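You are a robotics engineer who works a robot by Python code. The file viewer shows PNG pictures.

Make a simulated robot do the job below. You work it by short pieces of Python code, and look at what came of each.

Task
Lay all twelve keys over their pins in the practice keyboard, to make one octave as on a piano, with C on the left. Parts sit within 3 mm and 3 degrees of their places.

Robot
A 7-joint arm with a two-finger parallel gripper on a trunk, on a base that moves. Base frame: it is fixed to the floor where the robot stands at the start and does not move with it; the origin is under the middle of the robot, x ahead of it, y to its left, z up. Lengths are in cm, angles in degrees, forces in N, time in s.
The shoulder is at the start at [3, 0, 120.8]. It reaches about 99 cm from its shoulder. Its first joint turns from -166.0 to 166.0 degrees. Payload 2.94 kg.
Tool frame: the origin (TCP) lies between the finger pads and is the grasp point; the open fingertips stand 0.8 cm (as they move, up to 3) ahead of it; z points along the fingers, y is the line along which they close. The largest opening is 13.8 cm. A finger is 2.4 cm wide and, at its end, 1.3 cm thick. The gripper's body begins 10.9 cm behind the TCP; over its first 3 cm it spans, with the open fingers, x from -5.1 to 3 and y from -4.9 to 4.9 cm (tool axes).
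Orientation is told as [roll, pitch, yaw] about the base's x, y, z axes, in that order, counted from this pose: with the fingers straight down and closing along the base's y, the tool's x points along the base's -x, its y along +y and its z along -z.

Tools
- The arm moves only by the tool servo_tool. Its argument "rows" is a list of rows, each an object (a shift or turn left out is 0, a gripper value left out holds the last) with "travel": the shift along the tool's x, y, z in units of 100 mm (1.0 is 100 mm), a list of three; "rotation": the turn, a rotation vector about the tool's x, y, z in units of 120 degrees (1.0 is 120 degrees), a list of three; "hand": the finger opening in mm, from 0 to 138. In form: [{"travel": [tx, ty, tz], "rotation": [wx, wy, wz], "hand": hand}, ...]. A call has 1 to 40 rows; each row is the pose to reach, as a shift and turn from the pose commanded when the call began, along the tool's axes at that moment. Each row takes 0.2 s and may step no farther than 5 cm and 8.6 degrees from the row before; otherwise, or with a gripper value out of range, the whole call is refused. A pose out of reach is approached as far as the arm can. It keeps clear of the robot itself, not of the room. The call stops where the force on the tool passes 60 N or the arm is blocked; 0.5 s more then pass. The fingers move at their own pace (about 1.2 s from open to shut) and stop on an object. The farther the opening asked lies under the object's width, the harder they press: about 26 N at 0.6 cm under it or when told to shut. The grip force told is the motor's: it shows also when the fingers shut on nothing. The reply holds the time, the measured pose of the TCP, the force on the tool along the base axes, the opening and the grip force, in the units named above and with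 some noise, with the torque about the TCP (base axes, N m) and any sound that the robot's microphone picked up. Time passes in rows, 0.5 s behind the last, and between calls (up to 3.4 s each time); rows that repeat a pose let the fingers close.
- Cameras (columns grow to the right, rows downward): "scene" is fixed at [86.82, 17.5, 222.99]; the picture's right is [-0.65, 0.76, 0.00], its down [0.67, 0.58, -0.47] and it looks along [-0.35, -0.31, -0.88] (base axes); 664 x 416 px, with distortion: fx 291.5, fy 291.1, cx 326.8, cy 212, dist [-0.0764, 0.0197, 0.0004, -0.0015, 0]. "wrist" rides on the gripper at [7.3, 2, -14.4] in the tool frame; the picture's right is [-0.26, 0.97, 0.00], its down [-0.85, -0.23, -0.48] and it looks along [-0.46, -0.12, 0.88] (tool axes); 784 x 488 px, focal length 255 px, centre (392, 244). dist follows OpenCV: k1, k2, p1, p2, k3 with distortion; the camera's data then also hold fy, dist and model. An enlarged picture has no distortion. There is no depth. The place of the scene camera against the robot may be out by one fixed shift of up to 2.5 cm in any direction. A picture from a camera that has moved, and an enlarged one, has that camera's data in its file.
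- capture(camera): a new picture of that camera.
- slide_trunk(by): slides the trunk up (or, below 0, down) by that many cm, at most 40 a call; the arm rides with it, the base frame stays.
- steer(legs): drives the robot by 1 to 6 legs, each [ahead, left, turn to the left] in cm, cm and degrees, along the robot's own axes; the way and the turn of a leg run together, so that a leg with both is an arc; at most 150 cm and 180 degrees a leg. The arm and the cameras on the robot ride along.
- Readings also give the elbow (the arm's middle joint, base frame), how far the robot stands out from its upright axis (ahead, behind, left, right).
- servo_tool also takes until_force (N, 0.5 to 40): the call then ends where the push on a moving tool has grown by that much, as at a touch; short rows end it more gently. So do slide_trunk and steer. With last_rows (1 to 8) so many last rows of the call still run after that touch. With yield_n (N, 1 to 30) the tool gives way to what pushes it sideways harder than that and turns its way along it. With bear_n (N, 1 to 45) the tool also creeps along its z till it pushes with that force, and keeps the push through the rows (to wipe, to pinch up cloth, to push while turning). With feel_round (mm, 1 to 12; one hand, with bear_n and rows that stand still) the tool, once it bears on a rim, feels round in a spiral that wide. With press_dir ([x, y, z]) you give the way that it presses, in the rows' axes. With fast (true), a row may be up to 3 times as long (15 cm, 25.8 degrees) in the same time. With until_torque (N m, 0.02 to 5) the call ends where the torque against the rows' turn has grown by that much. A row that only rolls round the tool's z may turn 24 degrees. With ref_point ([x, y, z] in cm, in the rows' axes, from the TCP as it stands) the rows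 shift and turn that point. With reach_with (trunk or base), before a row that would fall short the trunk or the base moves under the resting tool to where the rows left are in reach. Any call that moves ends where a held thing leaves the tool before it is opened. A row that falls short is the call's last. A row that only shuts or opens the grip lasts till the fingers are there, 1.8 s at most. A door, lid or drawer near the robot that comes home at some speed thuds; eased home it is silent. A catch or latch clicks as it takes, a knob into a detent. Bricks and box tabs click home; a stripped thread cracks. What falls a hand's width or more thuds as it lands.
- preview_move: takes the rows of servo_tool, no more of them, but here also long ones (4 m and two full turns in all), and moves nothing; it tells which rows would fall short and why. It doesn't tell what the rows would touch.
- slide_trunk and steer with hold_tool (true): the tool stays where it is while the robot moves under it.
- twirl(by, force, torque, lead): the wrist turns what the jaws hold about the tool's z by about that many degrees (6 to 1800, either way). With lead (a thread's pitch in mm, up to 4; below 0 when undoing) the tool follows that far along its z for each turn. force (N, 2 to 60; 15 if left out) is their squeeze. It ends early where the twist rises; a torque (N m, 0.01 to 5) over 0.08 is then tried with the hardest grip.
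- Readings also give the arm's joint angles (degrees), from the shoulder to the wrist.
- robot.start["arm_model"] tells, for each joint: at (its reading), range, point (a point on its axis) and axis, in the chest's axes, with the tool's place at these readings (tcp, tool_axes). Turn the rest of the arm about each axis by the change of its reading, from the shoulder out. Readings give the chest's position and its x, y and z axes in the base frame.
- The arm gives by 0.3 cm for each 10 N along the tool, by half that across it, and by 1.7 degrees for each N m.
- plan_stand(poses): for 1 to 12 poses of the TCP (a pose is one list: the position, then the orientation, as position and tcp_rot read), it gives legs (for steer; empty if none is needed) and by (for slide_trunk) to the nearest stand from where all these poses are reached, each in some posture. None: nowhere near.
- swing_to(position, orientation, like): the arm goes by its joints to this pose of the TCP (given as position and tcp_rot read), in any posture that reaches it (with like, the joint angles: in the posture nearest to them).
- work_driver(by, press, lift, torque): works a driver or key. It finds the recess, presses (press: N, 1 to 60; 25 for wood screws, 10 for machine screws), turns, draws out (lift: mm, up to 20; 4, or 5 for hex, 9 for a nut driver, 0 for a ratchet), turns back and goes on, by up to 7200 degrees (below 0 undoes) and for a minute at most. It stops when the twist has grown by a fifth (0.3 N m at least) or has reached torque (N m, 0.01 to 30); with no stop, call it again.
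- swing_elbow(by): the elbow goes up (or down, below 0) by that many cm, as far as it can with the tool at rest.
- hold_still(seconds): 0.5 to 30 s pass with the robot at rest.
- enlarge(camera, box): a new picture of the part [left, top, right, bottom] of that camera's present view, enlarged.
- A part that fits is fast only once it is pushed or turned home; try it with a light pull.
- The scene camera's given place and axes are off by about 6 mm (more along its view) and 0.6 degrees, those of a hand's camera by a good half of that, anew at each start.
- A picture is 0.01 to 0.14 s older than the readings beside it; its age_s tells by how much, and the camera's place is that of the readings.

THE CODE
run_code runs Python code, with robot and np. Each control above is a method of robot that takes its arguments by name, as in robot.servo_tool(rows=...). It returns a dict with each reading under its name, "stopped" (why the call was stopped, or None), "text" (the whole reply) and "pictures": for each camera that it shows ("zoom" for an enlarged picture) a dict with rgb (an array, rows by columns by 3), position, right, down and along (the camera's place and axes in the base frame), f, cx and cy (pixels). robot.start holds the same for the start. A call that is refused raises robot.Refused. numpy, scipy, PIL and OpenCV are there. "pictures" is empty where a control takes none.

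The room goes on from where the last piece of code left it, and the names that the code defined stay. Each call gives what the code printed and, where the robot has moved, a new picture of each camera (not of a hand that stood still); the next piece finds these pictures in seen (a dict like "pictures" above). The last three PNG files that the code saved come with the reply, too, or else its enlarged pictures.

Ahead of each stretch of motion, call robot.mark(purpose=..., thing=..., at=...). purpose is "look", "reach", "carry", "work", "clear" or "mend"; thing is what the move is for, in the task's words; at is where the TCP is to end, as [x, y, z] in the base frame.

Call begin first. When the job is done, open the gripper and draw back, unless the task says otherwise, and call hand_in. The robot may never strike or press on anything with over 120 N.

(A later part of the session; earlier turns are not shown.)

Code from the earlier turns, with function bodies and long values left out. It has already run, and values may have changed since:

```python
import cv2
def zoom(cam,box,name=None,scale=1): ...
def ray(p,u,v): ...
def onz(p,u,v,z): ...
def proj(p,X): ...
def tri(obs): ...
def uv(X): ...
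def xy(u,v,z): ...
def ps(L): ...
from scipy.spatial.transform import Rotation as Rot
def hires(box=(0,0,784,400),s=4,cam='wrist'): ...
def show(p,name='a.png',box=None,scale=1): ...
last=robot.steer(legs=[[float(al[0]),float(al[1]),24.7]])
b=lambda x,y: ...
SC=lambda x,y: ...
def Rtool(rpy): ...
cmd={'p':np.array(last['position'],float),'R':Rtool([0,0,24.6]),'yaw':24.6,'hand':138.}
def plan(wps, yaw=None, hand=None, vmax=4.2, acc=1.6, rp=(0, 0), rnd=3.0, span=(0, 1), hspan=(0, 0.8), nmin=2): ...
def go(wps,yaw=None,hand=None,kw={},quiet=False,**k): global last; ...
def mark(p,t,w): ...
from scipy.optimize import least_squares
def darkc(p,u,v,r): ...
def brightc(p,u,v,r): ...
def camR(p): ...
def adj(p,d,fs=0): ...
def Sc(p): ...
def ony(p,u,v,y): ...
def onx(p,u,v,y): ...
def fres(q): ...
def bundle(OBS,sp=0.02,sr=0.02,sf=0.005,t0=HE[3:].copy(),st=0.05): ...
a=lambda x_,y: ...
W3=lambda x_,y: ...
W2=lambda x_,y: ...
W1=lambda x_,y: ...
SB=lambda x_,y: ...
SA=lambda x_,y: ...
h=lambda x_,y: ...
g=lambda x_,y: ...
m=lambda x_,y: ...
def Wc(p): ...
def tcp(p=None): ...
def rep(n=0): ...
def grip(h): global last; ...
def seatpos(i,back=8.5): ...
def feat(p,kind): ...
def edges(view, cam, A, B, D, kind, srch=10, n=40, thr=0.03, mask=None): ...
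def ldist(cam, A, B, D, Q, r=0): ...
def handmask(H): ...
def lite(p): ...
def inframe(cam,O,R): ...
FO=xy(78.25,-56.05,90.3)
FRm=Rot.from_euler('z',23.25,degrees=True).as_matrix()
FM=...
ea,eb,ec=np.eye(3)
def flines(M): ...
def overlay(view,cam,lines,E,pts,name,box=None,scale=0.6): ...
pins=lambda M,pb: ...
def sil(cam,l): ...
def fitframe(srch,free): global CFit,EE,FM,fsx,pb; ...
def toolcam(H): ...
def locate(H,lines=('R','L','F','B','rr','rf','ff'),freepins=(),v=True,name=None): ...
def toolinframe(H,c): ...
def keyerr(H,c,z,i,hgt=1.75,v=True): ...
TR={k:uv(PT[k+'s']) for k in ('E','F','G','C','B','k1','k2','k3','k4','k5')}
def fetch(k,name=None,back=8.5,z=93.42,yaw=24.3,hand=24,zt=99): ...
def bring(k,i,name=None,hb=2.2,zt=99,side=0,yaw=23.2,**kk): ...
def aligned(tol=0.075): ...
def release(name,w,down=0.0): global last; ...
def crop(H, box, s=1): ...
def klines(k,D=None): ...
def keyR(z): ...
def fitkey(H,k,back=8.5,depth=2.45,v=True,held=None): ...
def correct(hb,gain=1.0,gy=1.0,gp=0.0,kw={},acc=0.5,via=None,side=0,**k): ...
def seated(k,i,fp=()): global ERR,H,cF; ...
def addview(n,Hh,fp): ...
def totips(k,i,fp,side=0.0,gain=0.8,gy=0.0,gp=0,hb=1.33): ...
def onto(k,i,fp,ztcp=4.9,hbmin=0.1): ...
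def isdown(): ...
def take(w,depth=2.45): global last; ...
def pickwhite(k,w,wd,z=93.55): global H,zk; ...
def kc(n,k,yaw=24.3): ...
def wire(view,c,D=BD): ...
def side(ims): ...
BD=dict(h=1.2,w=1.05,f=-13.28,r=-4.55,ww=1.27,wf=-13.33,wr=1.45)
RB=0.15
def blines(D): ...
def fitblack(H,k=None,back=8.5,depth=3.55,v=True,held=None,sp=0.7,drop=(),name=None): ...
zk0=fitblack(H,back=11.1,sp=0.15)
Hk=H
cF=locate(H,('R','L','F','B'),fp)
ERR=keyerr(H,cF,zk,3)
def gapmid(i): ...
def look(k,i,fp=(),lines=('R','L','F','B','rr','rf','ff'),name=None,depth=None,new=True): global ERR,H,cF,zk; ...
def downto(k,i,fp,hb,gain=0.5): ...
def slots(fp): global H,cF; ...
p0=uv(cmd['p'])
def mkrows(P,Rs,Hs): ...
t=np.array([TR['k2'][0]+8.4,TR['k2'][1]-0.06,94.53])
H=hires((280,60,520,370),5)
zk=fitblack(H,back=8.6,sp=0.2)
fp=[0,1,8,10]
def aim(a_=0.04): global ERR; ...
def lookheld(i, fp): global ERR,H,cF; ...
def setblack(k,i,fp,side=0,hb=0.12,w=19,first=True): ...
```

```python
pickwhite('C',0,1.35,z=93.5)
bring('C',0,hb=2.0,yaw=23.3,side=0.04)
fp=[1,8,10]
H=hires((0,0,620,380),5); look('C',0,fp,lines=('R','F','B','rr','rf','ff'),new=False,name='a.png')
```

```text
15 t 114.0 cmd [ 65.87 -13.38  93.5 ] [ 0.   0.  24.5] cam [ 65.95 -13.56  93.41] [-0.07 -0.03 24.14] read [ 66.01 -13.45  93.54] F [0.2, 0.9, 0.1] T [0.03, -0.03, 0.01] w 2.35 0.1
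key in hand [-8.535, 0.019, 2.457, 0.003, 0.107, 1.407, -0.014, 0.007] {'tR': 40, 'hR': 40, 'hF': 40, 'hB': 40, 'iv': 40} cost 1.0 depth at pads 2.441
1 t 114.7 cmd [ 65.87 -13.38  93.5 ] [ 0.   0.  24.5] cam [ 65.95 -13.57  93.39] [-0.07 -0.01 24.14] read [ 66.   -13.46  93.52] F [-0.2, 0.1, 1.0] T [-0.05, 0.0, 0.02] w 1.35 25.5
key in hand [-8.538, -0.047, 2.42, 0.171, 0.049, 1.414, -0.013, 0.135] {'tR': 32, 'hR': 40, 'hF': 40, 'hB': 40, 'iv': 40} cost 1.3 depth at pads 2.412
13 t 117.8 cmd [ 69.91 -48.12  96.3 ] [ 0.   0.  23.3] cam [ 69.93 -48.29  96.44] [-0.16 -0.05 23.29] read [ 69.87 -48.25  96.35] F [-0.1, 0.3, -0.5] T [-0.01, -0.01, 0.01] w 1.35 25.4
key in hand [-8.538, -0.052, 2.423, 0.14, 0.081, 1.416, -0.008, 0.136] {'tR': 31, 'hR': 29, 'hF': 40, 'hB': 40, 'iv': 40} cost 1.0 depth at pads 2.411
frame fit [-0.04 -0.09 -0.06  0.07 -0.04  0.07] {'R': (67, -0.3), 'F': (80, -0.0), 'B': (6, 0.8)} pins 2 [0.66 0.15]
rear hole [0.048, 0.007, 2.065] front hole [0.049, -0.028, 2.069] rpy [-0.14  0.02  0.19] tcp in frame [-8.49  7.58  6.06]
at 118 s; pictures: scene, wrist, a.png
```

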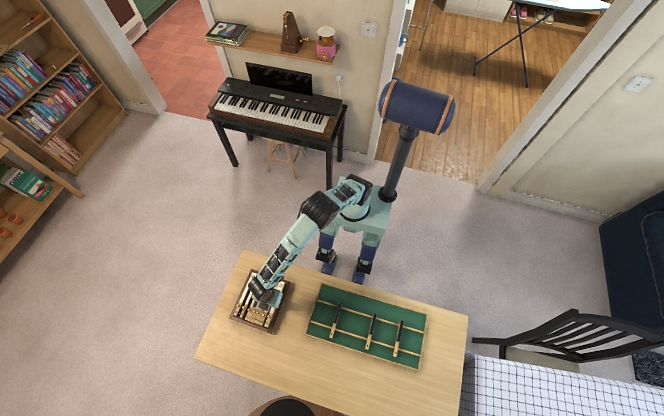

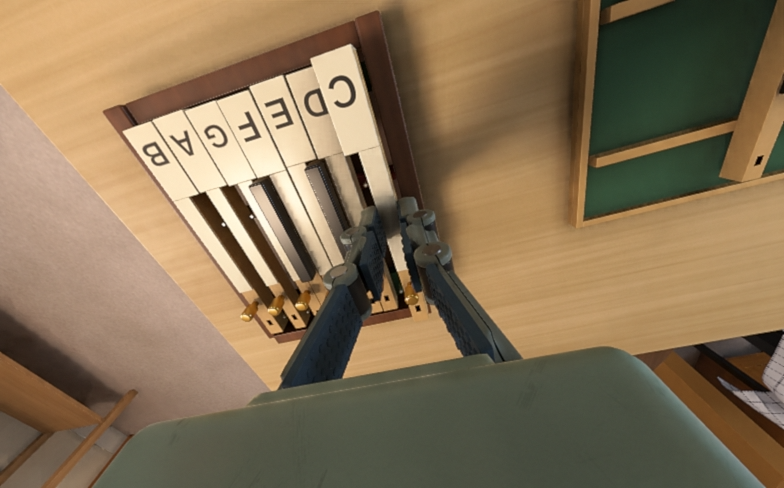

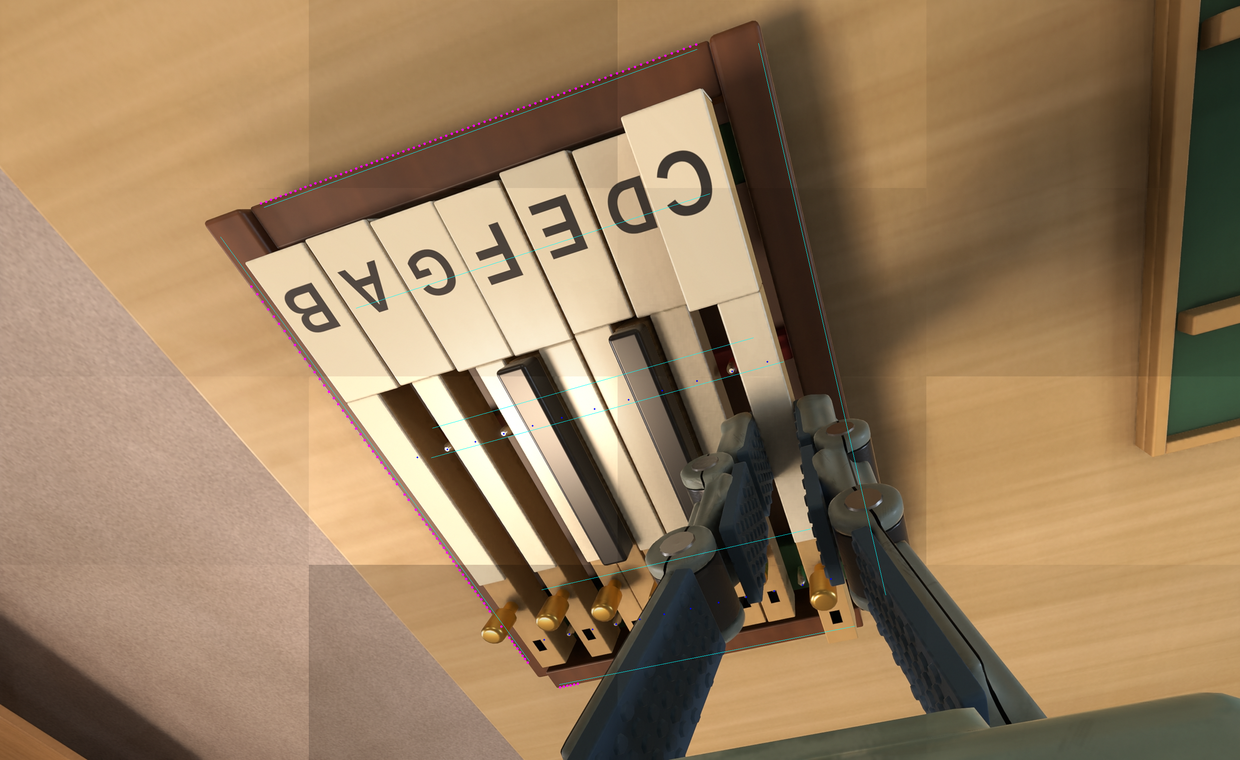

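```python
look('C',0,fp,lines=('R','L','F','B'),new=False)
Pr,Pg=pins(FM,pb)
for X in (Pr[1],Pg[1]):
    q=proj(cF,X); print(np.array(brightc(H,*q,8))-q)
im=H['rgb'].copy()
for X in (Pr[1],Pg[1]): cv2.circle(im,tuple(proj(cF,X).astype(int)),1,(0,0,255),-1)
q=proj(cF,Pr[1]).astype(int); q2=proj(cF,Pg[1]).astype(int)
show(side([im[a_[1]-50:a_[1]+50,a_[0]-50:a_[0]+50] for a_ in (q,q2)]),'a.png',scale=4)
```

```text
key in hand [-8.538, -0.052, 2.423, 0.14, 0.081, 1.416, -0.008, 0.136] {'tR': 31, 'hR': 29, 'hF': 40, 'hB': 40, 'iv': 40} cost 1.0 depth at pads 2.411
frame fit [ 0.01 -0.08  0.    0.09  0.01  0.04] {'R': (69, -0.4), 'L': (40, -0.3), 'F': (80, 0.2), 'B': (6, 1.8)} pins 3 [ 0.01 -0.24]
rear hole [0.066, 0.03, 2.104] front hole [0.066, 0.004, 2.116] rpy [-0.08  0.06  0.14] tcp in frame [-8.47  7.61  6.11]
[ 0.41 -0.27]
[ 4.05 -3.54]
at 118 s; pictures: a.png
```

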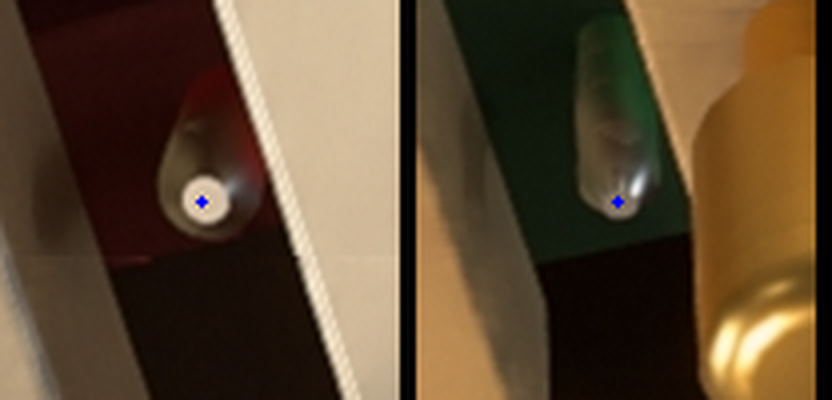

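```python
def lookC(): 
    global H
    H=hires((0,0,620,380),5); look('C',0,fp,lines=('R','L','F'),new=False)
correct(1.36,gain=0.9,gy=0,side=0.07,via=1.8,rnd=0.1,kw=dict(until_force=5),acc=0.15,vmax=0.3); lookC()
show(crop(H,(200,0,480,340),0.4),'a.png')
if aligned(0.125):
    P,_=toolinframe(H,cF); h0=(ERR[0][2]+ERR[1][2])/2
    correct(h0-(P[2]-4.85),gy=0,gain=0.7,via=min(h0,1.27),rnd=0.1,kw=dict(until_force=5),acc=0.15,vmax=0.3); lookC()
    show(crop(H,(200,0,480,340),0.4),'b.png')
```

```text
5 t 119.3 cmd [ 69.85 -48.07  95.55] [ 0.   0.  23.3] cam [ 69.99 -48.05  95.62] [ 0.07  0.02 23.29] read [ 70.01 -48.15  95.71] F [0.3, -0.3, 0.0] T [-0.04, 0.0, 0.03] w 1.35 25.6
key in hand [-8.538, -0.054, 2.423, 0.127, 0.085, 1.416, -0.008, 0.14] {'tR': 31, 'hR': 40, 'hF': 40, 'hB': 40, 'iv': 40} cost 1.0 depth at pads 2.411
frame fit [-0.14 -0.2  -0.11 -0.09 -0.06 -0.02] {'R': (67, -0.1), 'L': (39, -0.1), 'F': (80, 0.1)} pins 3 [ 0.04 -0.28]
rear hole [0.012, 0.083, 1.332] front hole [0.012, 0.052, 1.339] rpy [-0.04  0.03  0.17] tcp in frame [-8.53  7.65  5.33]
4 t 120.3 cmd [ 69.84 -48.12  95.07] [ 0.   0.  23.3] cam [ 69.86 -48.11  95.06] [-0.1   0.01 23.19] read [ 69.9  -48.19  95.09] F [-0.9, -0.6, -1.0] T [0.0, 0.0, -0.03] w 1.35 26.3
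key in hand [-8.538, -0.055, 2.423, 0.119, 0.086, 1.416, -0.008, 0.139] {'tR': 31, 'hR': 40, 'hF': 40, 'hB': 40, 'iv': 40} cost 0.9 depth at pads 2.411
frame fit [-0.1  -0.   -0.11 -0.09  0.05 -0.07] {'R': (68, -0.1), 'L': (38, -0.1), 'F': (80, 0.0)} pins 3 [ 0.08 -0.21]
rear hole [-0.041, 0.067, 0.865] front hole [-0.041, 0.038, 0.868] rpy [-0.04  0.01  0.16] tcp in frame [-8.58  7.64  4.86]
at 120 s; pictures: scene, wrist, a.png, b.png
```

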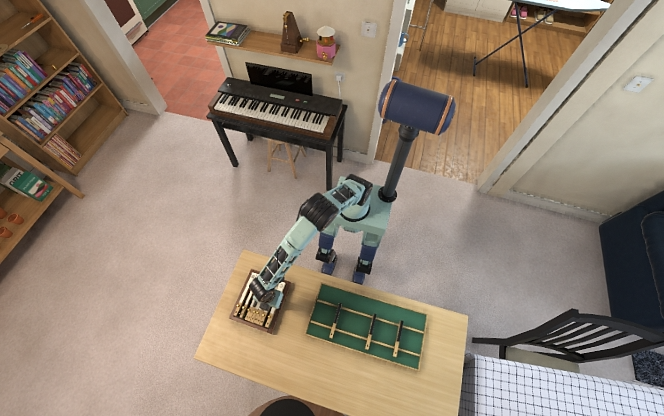

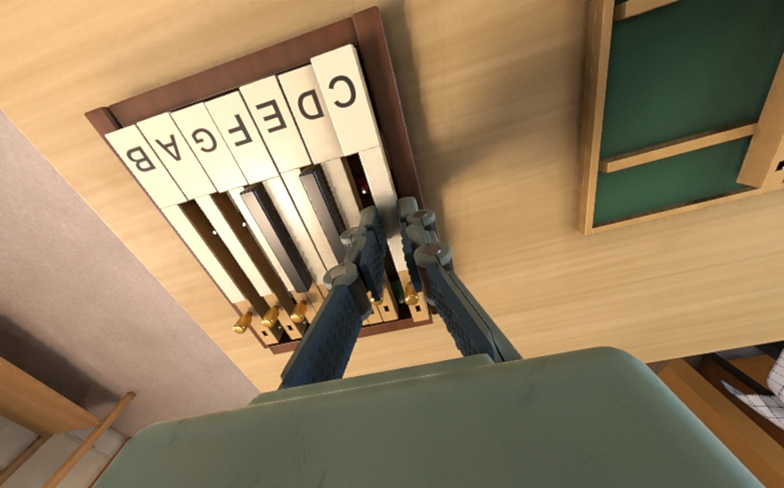

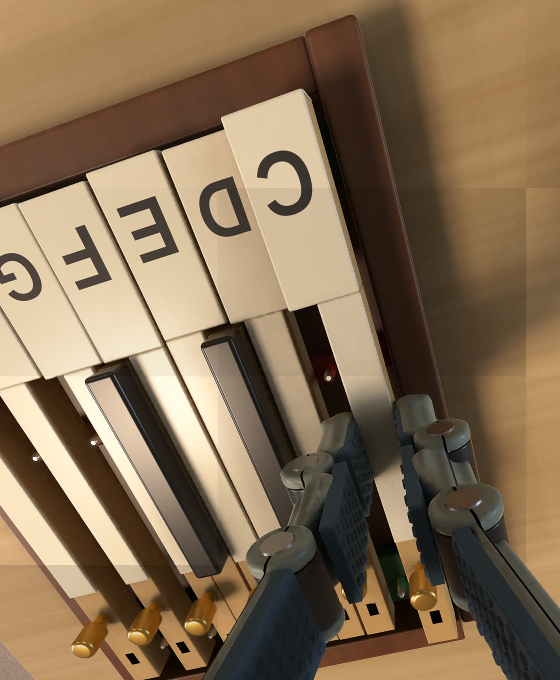

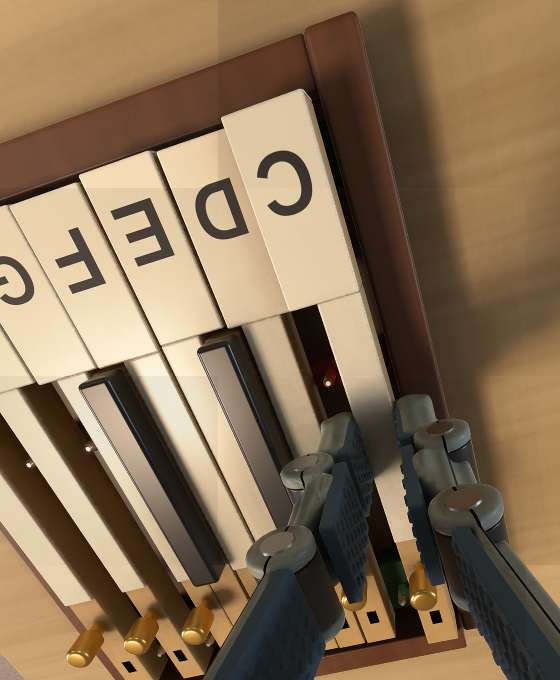

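```python
release('key C',18)
H=hires((0,0,620,380),5); cF=locate(H,('R','L','F'),fp); P,R=toolinframe(H,cF); S=R.T@(np.array([0,pb[0],1.585])-P)
ERR=keyerr(H,cF,fitkey(H,'C',-S[0],S[2],held=False),0); show(crop(H,(80,0,480,360),0.35),'a.png')
assert isdown()
TR['k5']=np.array([74.65,6.12,91.0])
def pickblack(k,depth=3.53):
    global H,zk
    fetch(k,'black key',back=8.6,z=94.5+depth-3.53,yaw=24.5,hand=22,zt=99.5)
    H=hires((280,60,520,370),5); zk=fitblack(H,back=8.6,depth=depth,sp=0.2)
    assert abs(zk[1]+0.07)<0.35 and abs(zk[2]-depth)<0.35
    take(0,depth=depth)
    H=hires((280,60,520,370),5); zk=fitblack(H,back=8.6,depth=depth,sp=0.2)
    assert abs(last['width']-1.16)<0.08
    zk[1]=-0.075
pickblack('k5')
bring('k5',10,'black key',hb=1.95,yaw=23.35,zt=101,side=-0.02)
fp=[1,8]
look('k5',10,fp); print(gapmid(10)); show(crop(H,(260,0,660,340),0.4),'b.png')
```

```text
1 t 120.9 cmd [ 69.84 -48.12  95.07] [ 0.   0.  23.3] cam [ 70.15 -48.07  95.06] [-0.08  0.01 23.16] read [ 69.93 -48.09  95.08] F [-0.1, 0.3, 0.0] T [0.01, -0.06, -0.01] w 1.8 0.1
frame fit [-0.13 -0.03 -0.17 -0.07  0.05 -0.05] {'R': (67, -0.0), 'L': (39, -0.0)} pins 0 
key in hand [-8.447, -0.092, 3.308, 0.435, 0.017, 1.409, -0.013, -0.016] {'tR': 40, 'hR': 40, 'hF': 40, 'hB': 40, 'iv': 40} cost 1.3 depth at pads 3.306
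rear hole [0.183, 0.062, -0.03] front hole [0.183, -0.026, -0.042] rpy [-0.24 -0.06  0.47] tcp in frame [-8.27  7.68  4.85]
18 t 125.0 cmd [66.05  6.18 94.5 ] [ 0.   0.  24.5] cam [66.1   6.29 94.43] [-0.1   0.03 24.28] read [66.15  6.26 94.57] F [0.9, -0.3, 0.4] T [-0.01, 0.02, 0.0] w 2.15 0.1
black in hand [-7.979, -0.101, 3.462, -0.212, -0.001, -0.002] {'wf': (30, 0.5), 'br': (30, 0.4), 'bf': (30, 0.6), 'wR': (30, 0.2), 'bL': (25, 0.0)} cost 2.1 slot px [115.2 258.8]
1 t 125.5 cmd [66.05  6.18 94.5 ] [ 0.   0.  24.5] cam [66.11  6.29 94.43] [-0.09  0.03 24.27] read [66.17  6.25 94.56] F [-0.2, -0.1, -0.6] T [0.0, -0.04, -0.01] w 1.18 25.4
Traceback (most recent call last):
  File "code59", line 15, in <module>
    pickblack('k5')
    ~~~~~~~~~^^^^^^
  File "code59", line 12, in pickblack
    H=hires((280,60,520,370),5); zk=fitblack(H,back=8.6,depth=depth,sp=0.2)
                                    ~~~~~~~~^^^^^^^^^^^^^^^^^^^^^^^^^^^^^^^
  File "code48", line 12, in fitblack
    sl=darkc(H,*proj(T,z[:3]),45); q=np.array(sl[1:3]); z[:3]=onz(T,*q,depth)
                                              ~~^^^^^
TypeError: 'NoneType' object is not subscriptable
at 126 s; pictures: scene, wrist, a.png
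```

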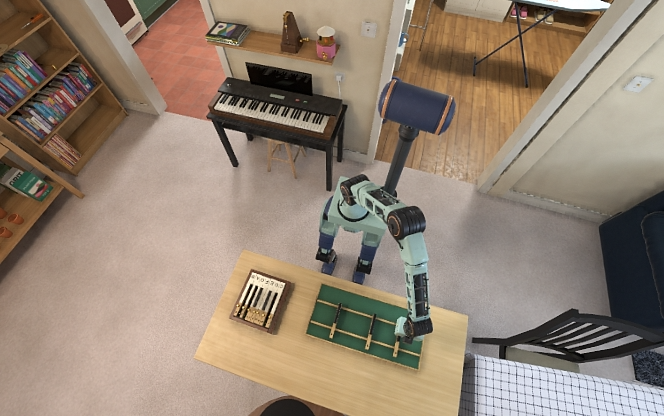

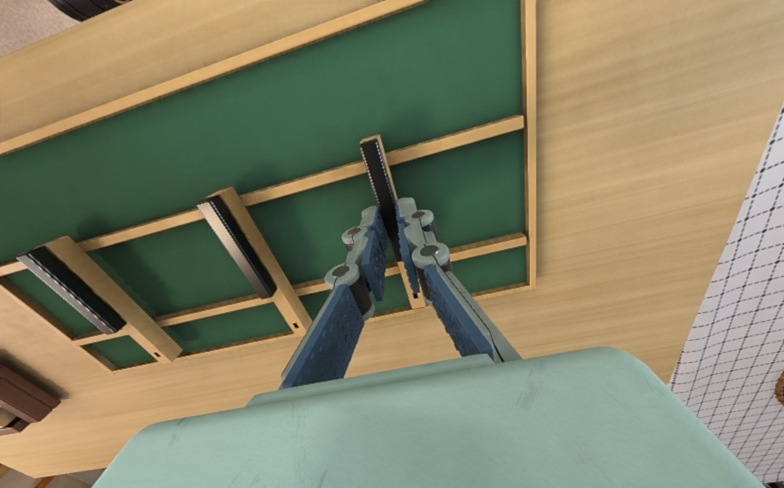

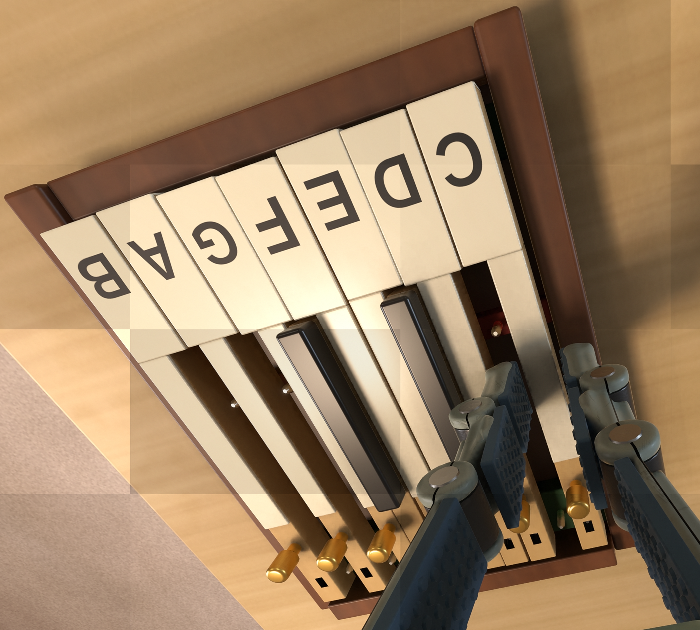

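```python
def locate(H,lines=('R','L','F','B','rr','rf','ff'),freepins=(),v=True,name=None):
    c0=inframe(Wc(H),FO,FRm); z=np.zeros(6); L=flines(FM); Pr,Pg=pins(FM,pb); hm=handmask(H)
    for srch in (32,12,6,4):
        c=adj(c0,z); E={k:edges(H,c,*sil(c,L[k]),srch=srch,n=80,thr=0.02,mask=hm) for k in lines if srch<30 or k in 'RLF'}; Q={}
        if srch<=6:
            for i in freepins:
                q=proj(c,Pr[i]); q2=np.array(brightc(H,*q,7))
                if np.linalg.norm(q2-q)<srch*0.65: Q[i]=q2
        def res(z):
            c=adj(c0,z)
            return np.concatenate([ldist(c,*L[k][:3],q,L[k][4])/0.5*np.sqrt(3/max(30,len(q))) for k,q in E.items() if len(q)]+[(proj(c,Pr[i])-q)/0.7 for i,q in Q.items()]+[z/([0.25]*3+[0.15]*3)])
        s=least_squares(res,z,loss='soft_l1',f_scale=2); z=s.x
    c=adj(c0,z)
    if v: print('frame fit',z,{k:(len(q),round(float(ldist(c,*L[k][:3],q,L[k][4]).mean()),1)) for k,q in E.items() if len(q)},'pins',len(Q),np.mean([proj(c,Pr[i])-q for i,q in Q.items()],0) if Q else '')
    if name: overlay(H,c,L,E,np.r_[proj(c,Pr),proj(c,Pg)],name,None,0.4)
    return c
show(crop(H,(340,120,460,330),0.8),'a.png')
try: zk=fitblack(H,back=7.98,depth=3.46,sp=0.2)
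except Exception as e: print(e)
```

```text
'NoneType' object is not subscriptable
at 126 s; pictures: a.png
```

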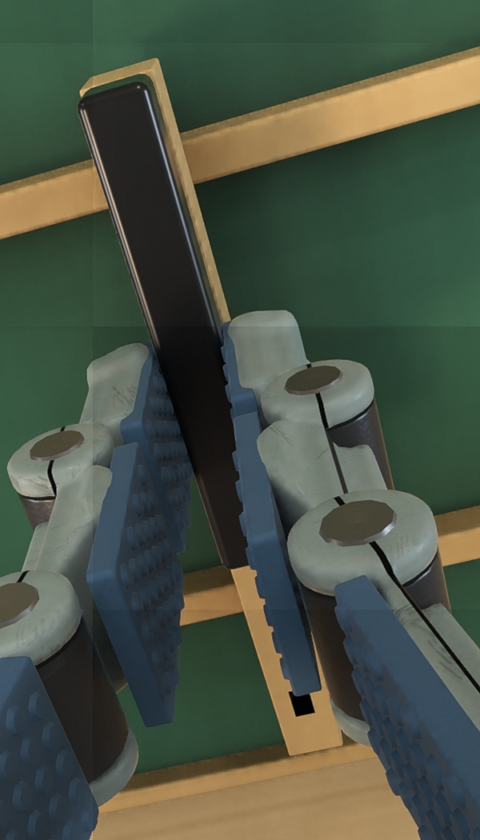

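```python
def slotedges(H,z):
    ck=inframe(toolcam(H),z[:3],keyR(z)); v=np.array; o=[]
    for A_,B_,D_,ax in ((v([.37,-.12,0]),v([.37,.12,0]),ea,0),(v([-.05,-.23,0]),v([.22,-.23,0]),-eb,1),(v([-.05,.23,0]),v([.22,.23,0]),eb,1)):
        Q=edges(H,ck,A_,B_,D_,'lin',srch=7,n=10); o.append(np.mean([onz(ck,*q,0)[ax] for q in Q]))
    return o,ck
o,_=slotedges(Hk,zk0); SL=o[0]; print(o)
_darkc=darkc
def darkc(p,u,v,r):
    s_=_darkc(p,u,v,r)
    if s_ is None and r>=40 and USEEDGE:
        o,ck=slotedges(p,zk); q=proj(ck,[o[0]-SL,(o[1]+o[2])/2,0]); return (0,q[0],q[1],0)
    return s_
USEEDGE=True
zk=fitblack(H,back=7.98,depth=3.46,sp=0.2); zk[1]=-0.075
bring('k5',10,'black key',hb=1.95,yaw=23.35,zt=101,side=-0.02)
fp=[1,8]
look('k5',10,fp); print(gapmid(10)); show(crop(H,(260,0,660,340),0.4),'b.png')
```

```text
[np.float64(0.36554134505635927), np.float64(-0.2203915021887735), np.float64(0.2126919700676245)]
black in hand [-7.955, -0.058, 3.444, 0.693, -0.005, 0.116] {'wf': (29, 0.5), 'br': (16, 0.3), 'bf': (29, 0.6), 'wR': (28, 0.8), 'bL': (30, -0.4)} cost 12.3 slot px [117.34 257.99]
21 t 130.3 cmd [ 70.15 -61.78  97.28] [ 0.    0.   23.35] cam [ 70.14 -61.65  97.16] [-0.02  0.02 23.29] read [ 70.19 -61.7   97.22] F [0.2, 0.0, 0.5] T [0.0, 0.0, 0.01] w 1.18 25.8
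black in hand [-7.958, -0.064, 3.455, 0.019, 0.13, 0.0] {'wf': (30, -0.0), 'br': (14, 0.1)} cost 0.1 slot px [117.13 257.81]
frame fit [ 0.07 -0.05 -0.02 -0.02  0.1  -0.06] {'R': (44, 0.0), 'L': (48, 0.1), 'F': (25, -0.0), 'B': (35, 0.1)} pins 2 [0.47 0.29]
rear hole [0.01, 0.194, 1.9] front hole [0.01, 0.185, 1.942] rpy [-0.05  0.22  0.05] tcp in frame [-7.94 -5.85  6.95]
[-0.056, -0.077]
at 130 s; pictures: scene, wrist, b.png
```

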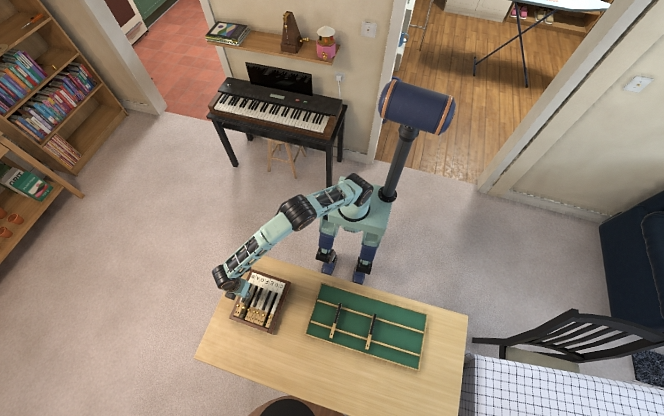

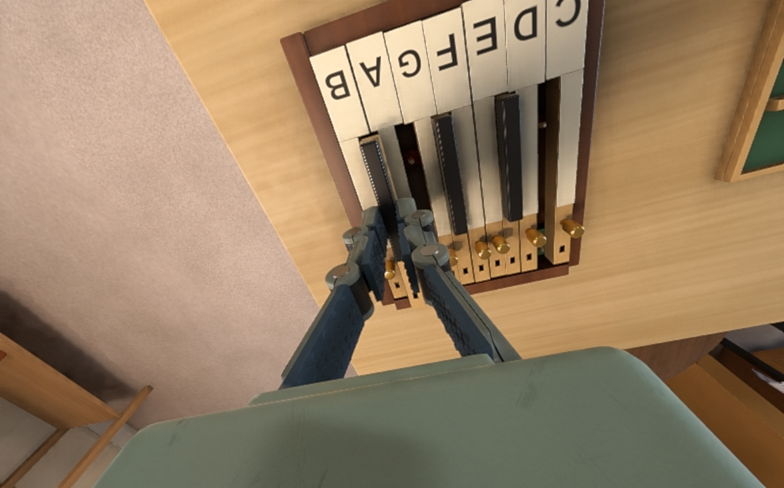

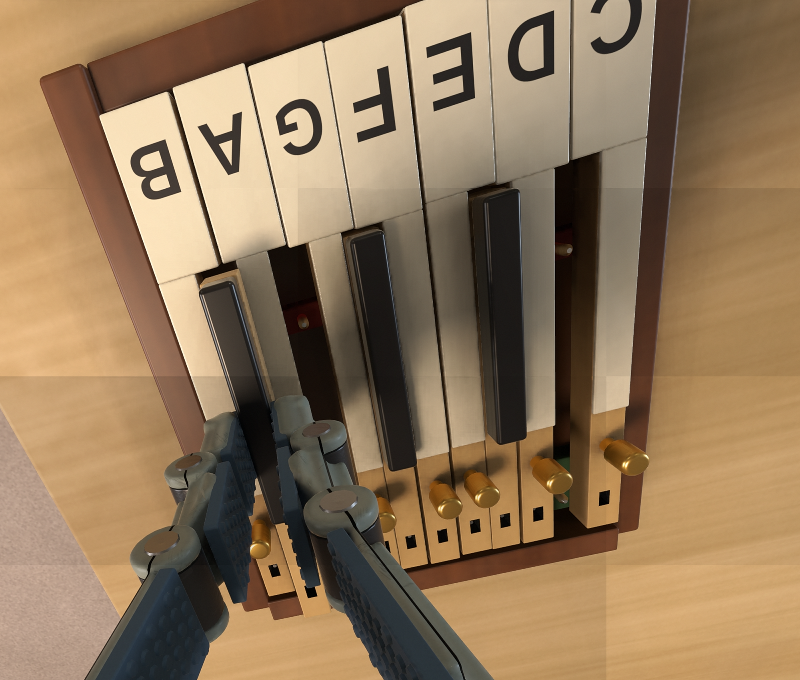

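```python
def blackside(H,z,v=True):
    ck=inframe(toolcam(H),z[:3],keyR(z)); a_=np.array; out={}
    Ls={'bR':(a_([-12.9,-BD['w']/2+RB,1.2-RB]),a_([-9.8,-BD['w']/2+RB,1.2-RB]),-eb,'lin',RB),'bL':blines(BD)['bL'],'wR':blines(BD)['wR'],
        'bR2':(a_([-6.3,-BD['w']/2+RB,1.2-RB]),a_([-4.9,-BD['w']/2+RB,1.2-RB]),-eb,'lin',RB)}
    for n,l in Ls.items():
        Q=edges(H,ck,*sil(ck,l),srch=16,n=20,thr=0.02)
        if len(Q):
            d0=ldist(ck,*l[:3],Q,l[4]); d1=ldist(ck,l[0]+0.1*eb,l[1]+0.1*eb,l[2],Q,l[4]); e=-d0/(d1-d0)*0.1; out[n]=(len(Q),round(float(e[0]),3),round(float(e[-1]),3))
    if v: print(out)
    return out
blackside(H,zk); blackside(Hk,zk0)
show(wire(H,inframe(toolcam(H),zk[:3],keyR(zk)),BD),'a.png')
```

```text
{'bR': (20, -0.052, -0.052), 'bL': (13, -0.128, -0.128), 'wR': (20, 0.015, 0.009), 'bR2': (20, -0.049, -0.033)}
{'bR': (13, 0.003, -0.017), 'bL': (7, 0.002, 0.004), 'wR': (20, 0.017, 0.008), 'bR2': (17, -0.005, -0.014)}
at 130 s; pictures: a.png
```

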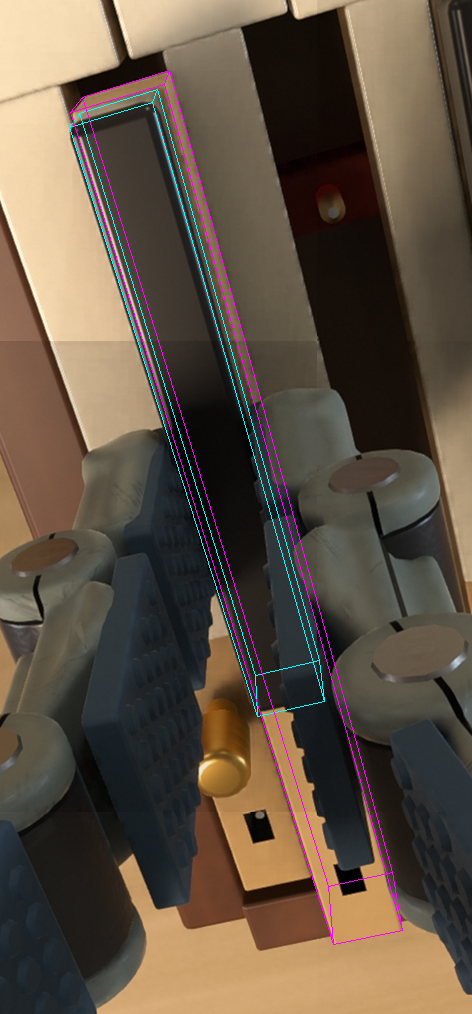

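```python
def refine_black(H,z):
    a_=np.array; T=toolcam(H); z=z.copy(); w=BD['w']/2-RB+0.008
    Ls={'bR':(a_([-12.9,-w,1.2-RB]),a_([-10.2,-w,1.2-RB]),-eb,'lin',RB),'bR2':(a_([-6.3,-w,1.2-RB]),a_([-4.9,-w,1.2-RB]),-eb,'lin',RB),
        'wL':(a_([-13.0,BD['ww']/2,-1.585]),a_([-9.6,BD['ww']/2,-1.585]),-eb,'red',0)}
    ck=inframe(T,z[:3],keyR(z)); E={n:edges(H,ck,*sil(ck,l),srch=9,n=20,thr=0.008) for n,l in Ls.items()}
    def res(q):
        z[3],z[7]=q; ck=inframe(T,z[:3],keyR(z))
        return np.concatenate([ldist(ck,*Ls[n][:3],Q,Ls[n][4])/0.6/np.sqrt(len(Q)) for n,Q in E.items() if len(Q)]+[[(q[0]-0.05)/0.3,q[1]/2]])
    s=least_squares(res,[z[3],z[7]],loss='soft_l1'); res(s.x); ck=inframe(T,z[:3],keyR(z))
    print('yaw, roll in hand',s.x,{n:(len(Q),round(float(ldist(ck,*Ls[n][:3],Q,Ls[n][4]).mean()),1)) for n,Q in E.items() if len(Q)}); return z
zk=refine_black(H,zk); ERR=keyerr(H,cF,zk,10)
show(crop(H,(350,125,410,205),2.5),'a.png')
```

```text
yaw, roll in hand [0.13 1.37] {'bR': (20, -0.1), 'bR2': (20, 0.2), 'wL': (19, 0.0)}
rear hole [0.01, 0.232, 1.9] front hole [0.01, 0.202, 1.942] rpy [1.32 0.22 0.16] tcp in frame [-7.94 -5.85  6.95]
at 130 s; pictures: a.png
```

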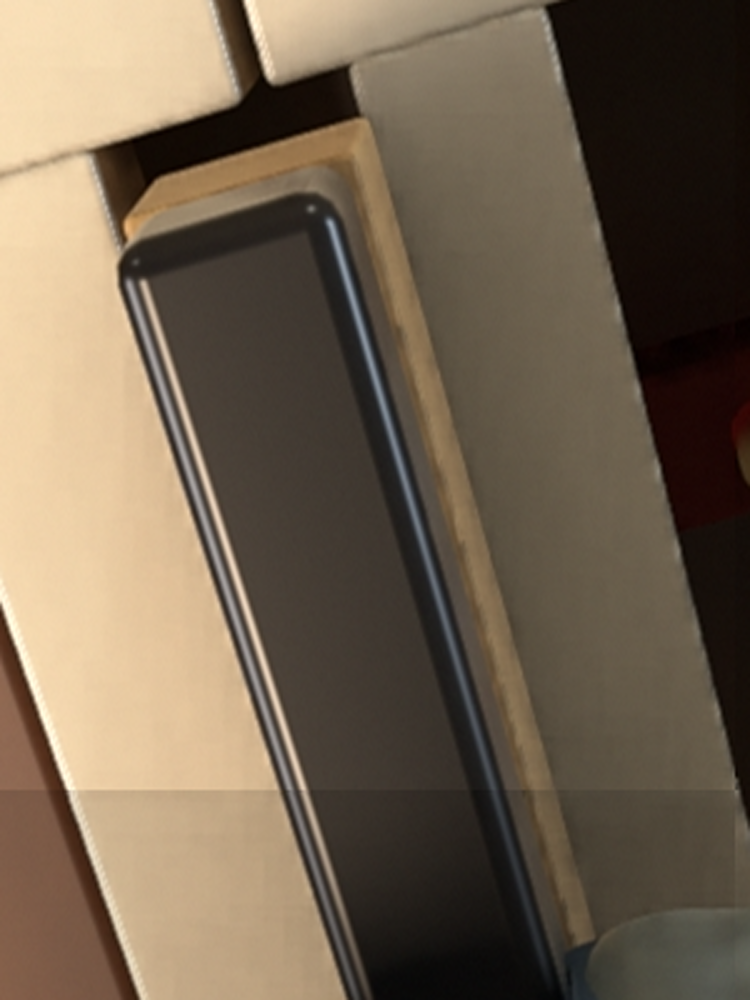

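```python
def setblack(k,i,fp,side=0,hb=0.12,w=19,first=True,h1=1.78):
    if first:
        aim(); correct(h1,gain=1.0,gy=0,acc=0.1,vmax=0.3,side=side); lookheld(i,fp)
    if max(abs(ERR[0][1]-side),abs(ERR[1][1]-side))<0.065 and -0.05<ERR[0][0]<0.13:
        aim(); correct(hb,gy=0,gain=0.3,side=side*0.5,kw=dict(until_force=5),acc=0.15,vmax=0.3)
        if lookheld(i,fp)<4 and not last['stopped']:
            release('black key',w); slots(fp)
    show(crop(H,(240,20,620,340),0.42),'a.png')
setblack('k5',10,fp,side=-0.04)
```

```text
4 t 131.4 cmd [ 70.17 -62.03  97.14] [ 0.    0.   23.35] cam [ 70.22 -61.98  97.11] [-0.04 -0.01 23.25] read [ 70.29 -62.03  97.17] F [0.0, 0.2, -0.1] T [0.01, -0.01, -0.01] w 1.18 25.9
slot moved px [0.07 0.02]
frame fit [ 0.04 -0.01 -0.07 -0.04  0.08 -0.04] {'R': (44, -0.1), 'L': (42, 0.1), 'F': (22, 0.2), 'B': (37, -0.0)} pins 2 [ 1.02 -0.55]
rear hole [0.103, -0.106, 1.84] front hole [0.104, -0.141, 1.872] rpy [1.31 0.17 0.18] tcp in frame [-7.85 -6.19  6.88]
at 131 s; pictures: scene, wrist, a.png
```

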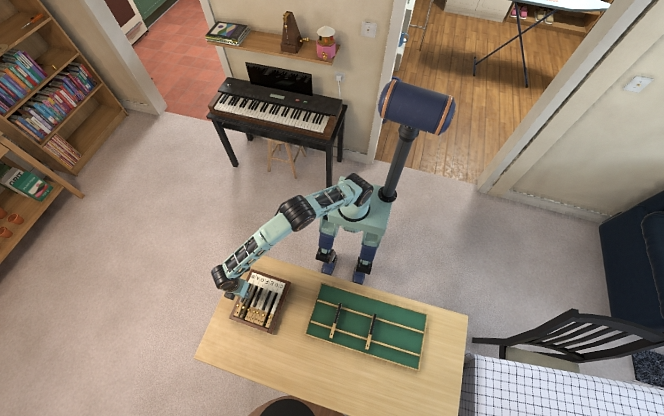

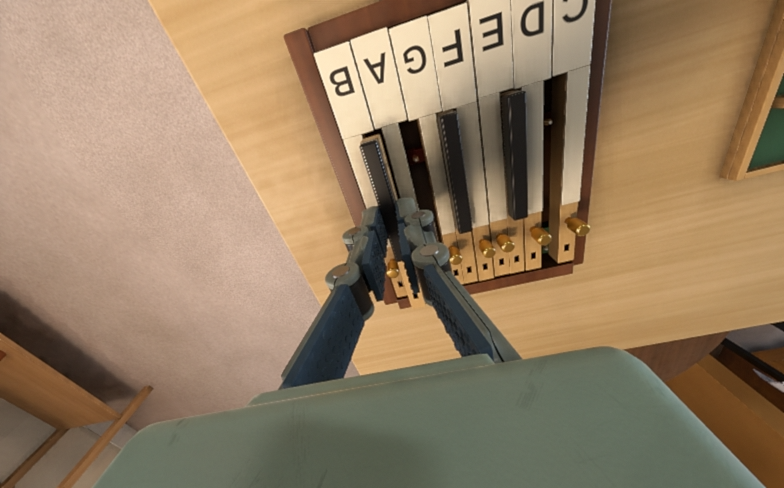

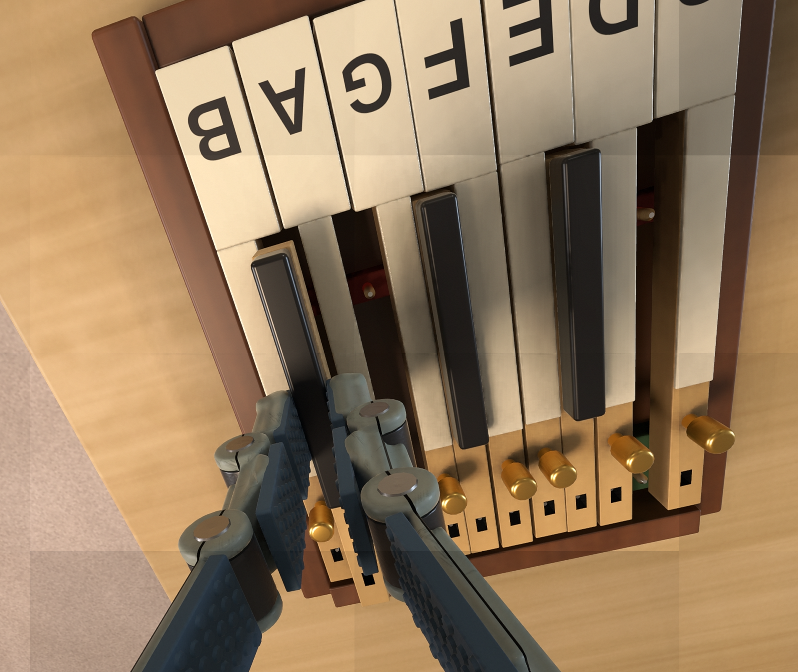

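```python
aim(); correct(1.7,gain=0.8,gy=0,acc=0.06,vmax=0.3,side=-0.04); lookheld(10,fp)
setblack('k5',10,fp,side=-0.04,first=False)
```

```text
4 t 132.2 cmd [ 70.12 -61.97  96.98] [ 0.    0.   23.35] cam [ 70.14 -61.99  96.98] [ 0.06 -0.13 23.33] read [ 70.15 -62.03  97.19] F [-0.3, 0.1, -0.5] T [0.0, -0.02, 0.01] w 1.18 26.0
slot moved px [0.07 0.01]
frame fit [ 0.12 -0.22 -0.09 -0.    0.11 -0.07] {'R': (43, -0.2), 'L': (42, 0.1), 'F': (23, 0.1), 'B': (36, 0.0)} pins 2 [ 0.81 -0.46]
rear hole [0.005, -0.141, 1.74] front hole [0.005, -0.175, 1.774] rpy [1.23 0.18 0.19] tcp in frame [-7.94 -6.22  6.79]
at 132 s; pictures: scene, wrist, a.png
```

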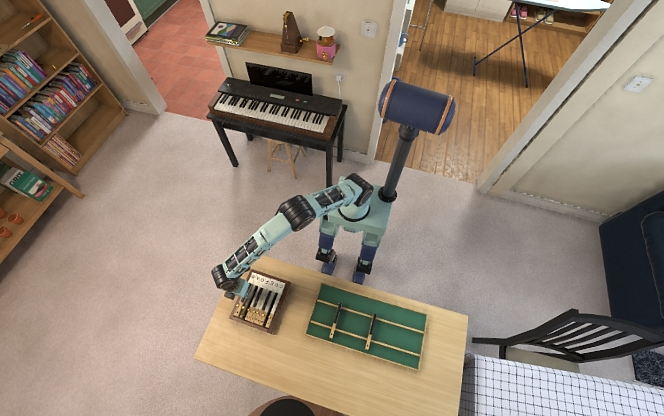

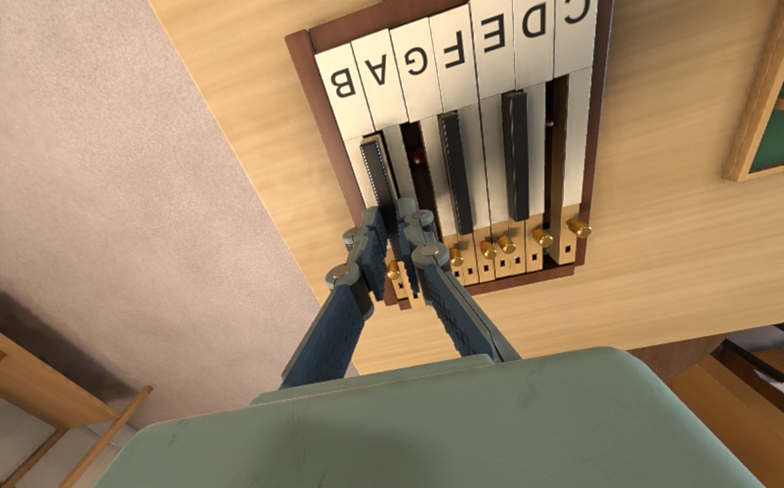

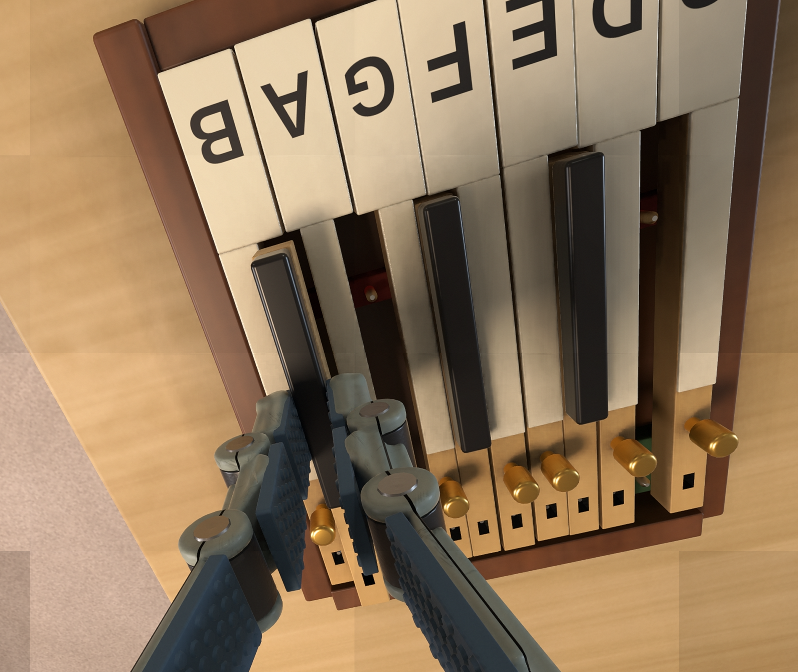

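```python
aim(); correct(1.72,gain=1.0,gy=0,acc=0.06,vmax=0.3,side=-0.04); lookheld(10,fp)
setblack('k5',10,fp,side=-0.04,first=False)
```

```text
3 t 132.9 cmd [ 70.16 -61.85  96.94] [ 0.    0.   23.35] cam [ 70.15 -61.94  97.07] [-0.03  0.02 23.3 ] read [ 70.09 -62.02  97.15] F [-0.1, 0.5, -0.4] T [0.05, 0.01, -0.01] w 1.18 26.4
slot moved px [0.07 0.02]
frame fit [ 0.04 -0.08 -0.06  0.    0.01 -0.01] {'R': (44, -0.1), 'L': (46, 0.1), 'F': (24, 0.1), 'B': (36, 0.0)} pins 2 [ 0.74 -0.17]
rear hole [-0.012, -0.034, 1.729] front hole [-0.012, -0.071, 1.77] rpy [1.25 0.22 0.2 ] tcp in frame [-7.96 -6.11  6.78]
8 t 134.8 cmd [ 70.18 -61.84  95.32] [ 0.    0.   23.35] cam [ 70.21 -61.74  95.45] [ 0.06  0.03 23.27] read [ 70.3  -61.79  95.3 ] F [-0.7, -0.8, -1.4] T [-0.01, 0.02, 0.01] w 1.18 25.6
slot moved px [0.09 0.05]
frame fit [-0.07 -0.03  0.01 -0.18  0.03  0.07] {'R': (43, 0.1), 'L': (40, 0.0), 'F': (14, -0.1), 'B': (35, -0.0)} pins 1 [-0.46  0.8 ]
rear hole [0.092, -0.013, 0.081] front hole [0.092, -0.037, 0.099] rpy [1.39 0.1  0.13] tcp in frame [-7.86 -6.09  5.12]
1 t 135.4 cmd [ 70.18 -61.84  95.32] [ 0.    0.   23.35] cam [ 70.21 -61.75  95.44] [ 0.03  0.06 23.27] read [ 70.29 -61.8   95.29] F [0.4, 0.6, -0.2] T [-0.01, -0.01, 0.02] w 1.84 0.1
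slots {2: [0.01, -0.03], 3: [-0.02, -0.06], 4: [-0.07, 0.01], 5: [0.07, -0.02], 10: [0.04, -0.04], 11: [-0.04, -0.05]}
at 135 s; pictures: scene, wrist, a.png
```

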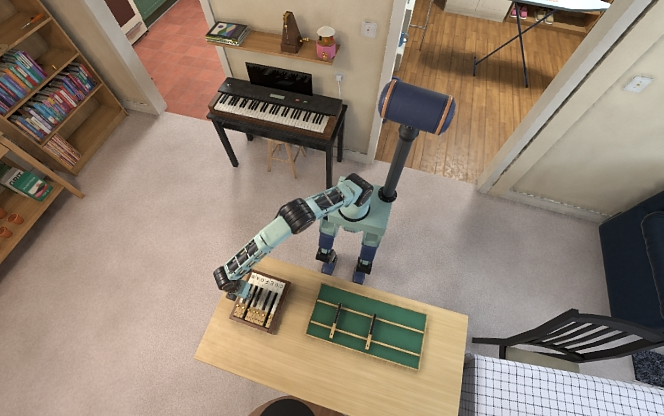

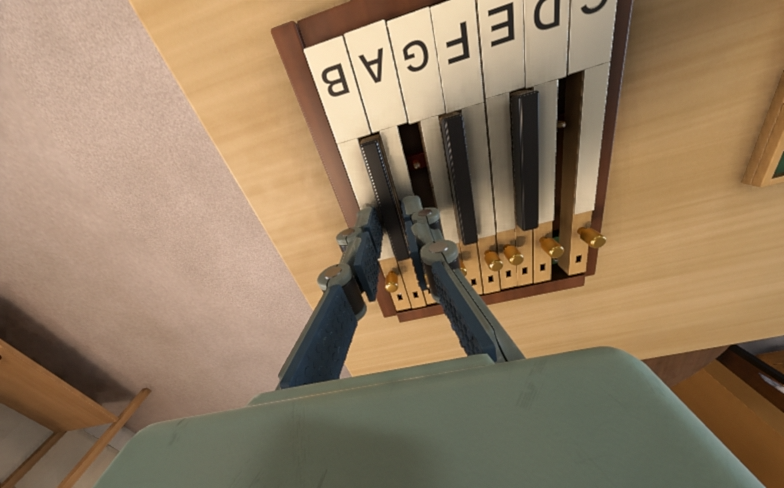

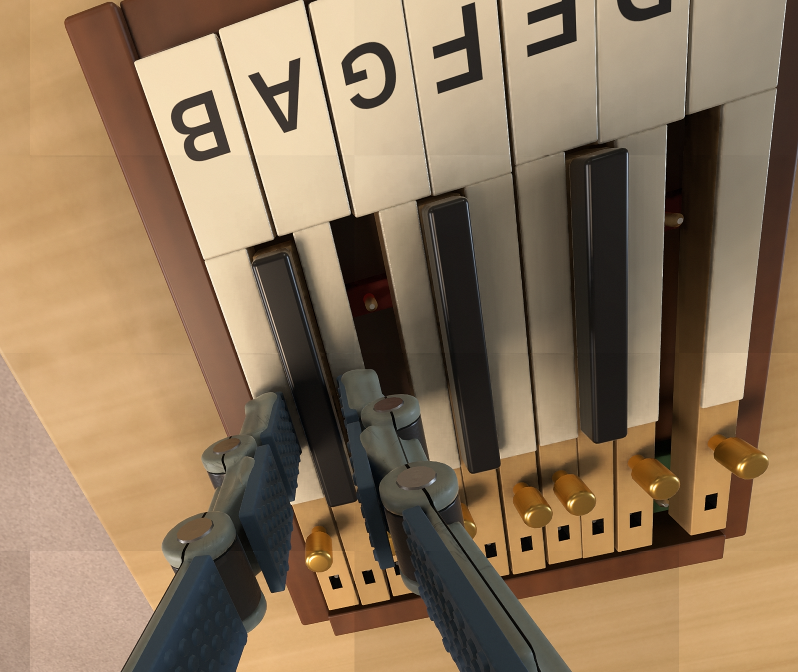

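```python
def pickblack(k,depth=3.53):
    global H,zk
    fetch(k,'black key',back=8.9,z=94.54+depth-3.53,yaw=24.45,hand=22,zt=99.5)
    H=hires((280,60,520,370),5); zk=fitblack(H,back=8.8,depth=depth,sp=0.2)
    assert abs(zk[1]+0.07)<0.35 and abs(zk[2]-depth)<0.35
    take(0,depth=depth)
    H=hires((280,60,520,370),5); zk=fitblack(H,back=-zk[0],depth=depth,sp=0.2)
    assert abs(last['width']-1.16)<0.08
    zk[1]=-0.075
pickblack('k1',3.57)
bring('k1',1,'black key',hb=1.95,yaw=23.3,zt=101,side=-0.05)
fp=[8]
look('k1',1,fp); zk=refine_black(H,zk); ERR=keyerr(H,cF,zk,1); print(gapmid(1)); show(crop(H,(110,0,520,350),0.4),'b.png')
```

```text
15 t 138.8 cmd [ 65.58 -21.22  94.58] [ 0.    0.   24.45] cam [ 65.64 -21.11  94.6 ] [-0.18  0.12 24.16] read [ 65.71 -21.06  94.71] F [0.2, -0.3, -0.4] T [-0.02, 0.01, 0.01] w 2.16 0.0
black in hand [-8.765, -0.094, 3.514, -0.146, -0.049, -0.006] {'wf': (30, 0.5), 'br': (30, 0.3), 'bf': (30, 0.5), 'wR': (30, 0.1), 'bL': (29, 0.0)} cost 1.6 slot px [125.17 289.49]
1 t 139.6 cmd [ 65.58 -21.22  94.58] [ 0.    0.   24.45] cam [ 65.64 -21.12  94.6 ] [-0.16  0.1  24.16] read [ 65.7  -21.06  94.71] F [-0.2, 0.0, -0.8] T [0.02, 0.03, 0.0] w 1.16 26.0
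black in hand [-8.775, -0.063, 3.52, -0.17, 0.024, -0.064] {'wf': (30, 0.5), 'br': (12, 0.4), 'bf': (30, 0.5), 'wR': (30, 0.0), 'bL': (28, 0.2)} cost 3.2 slot px [126.86 289.21]
12 t 142.4 cmd [ 69.64 -49.56  97.36] [ 0.   0.  23.3] cam [ 69.97 -49.59  97.3 ] [ 0.03 -0.12 23.21] read [ 69.9  -49.73  97.3 ] F [0.2, -0.8, -0.3] T [0.01, 0.0, -0.03] w 1.16 26.1
black in hand [-8.777, -0.067, 3.528, 0.011, 0.339, 0.076] {'wf': (30, -0.0), 'br': (13, 0.2)} cost 3.6 slot px [126.76 289.13]
frame fit [-0.13 -0.2  -0.19  0.   -0.04 -0.09] {'R': (67, -0.1), 'L': (47, -0.0), 'F': (80, 0.1)} pins 1 [-0.01 -0.69]
rear hole [0.283, 0.006, 1.991] front hole [0.283, -0.001, 2.022] rpy [-0.18  0.16  0.04] tcp in frame [-8.5   6.21  7.08]
yaw, roll in hand [-0.41 -0.02] {'bR': (12, -1.9), 'bR2': (20, 4.2), 'wL': (20, 0.4)}
rear hole [0.283, 0.003, 1.991] front hole [0.284, 0.074, 2.021] rpy [-0.27  0.16 -0.38] tcp in frame [-8.5   6.21  7.08]
[-0.016, -0.097]
at 142 s; pictures: scene, wrist, b.png
```

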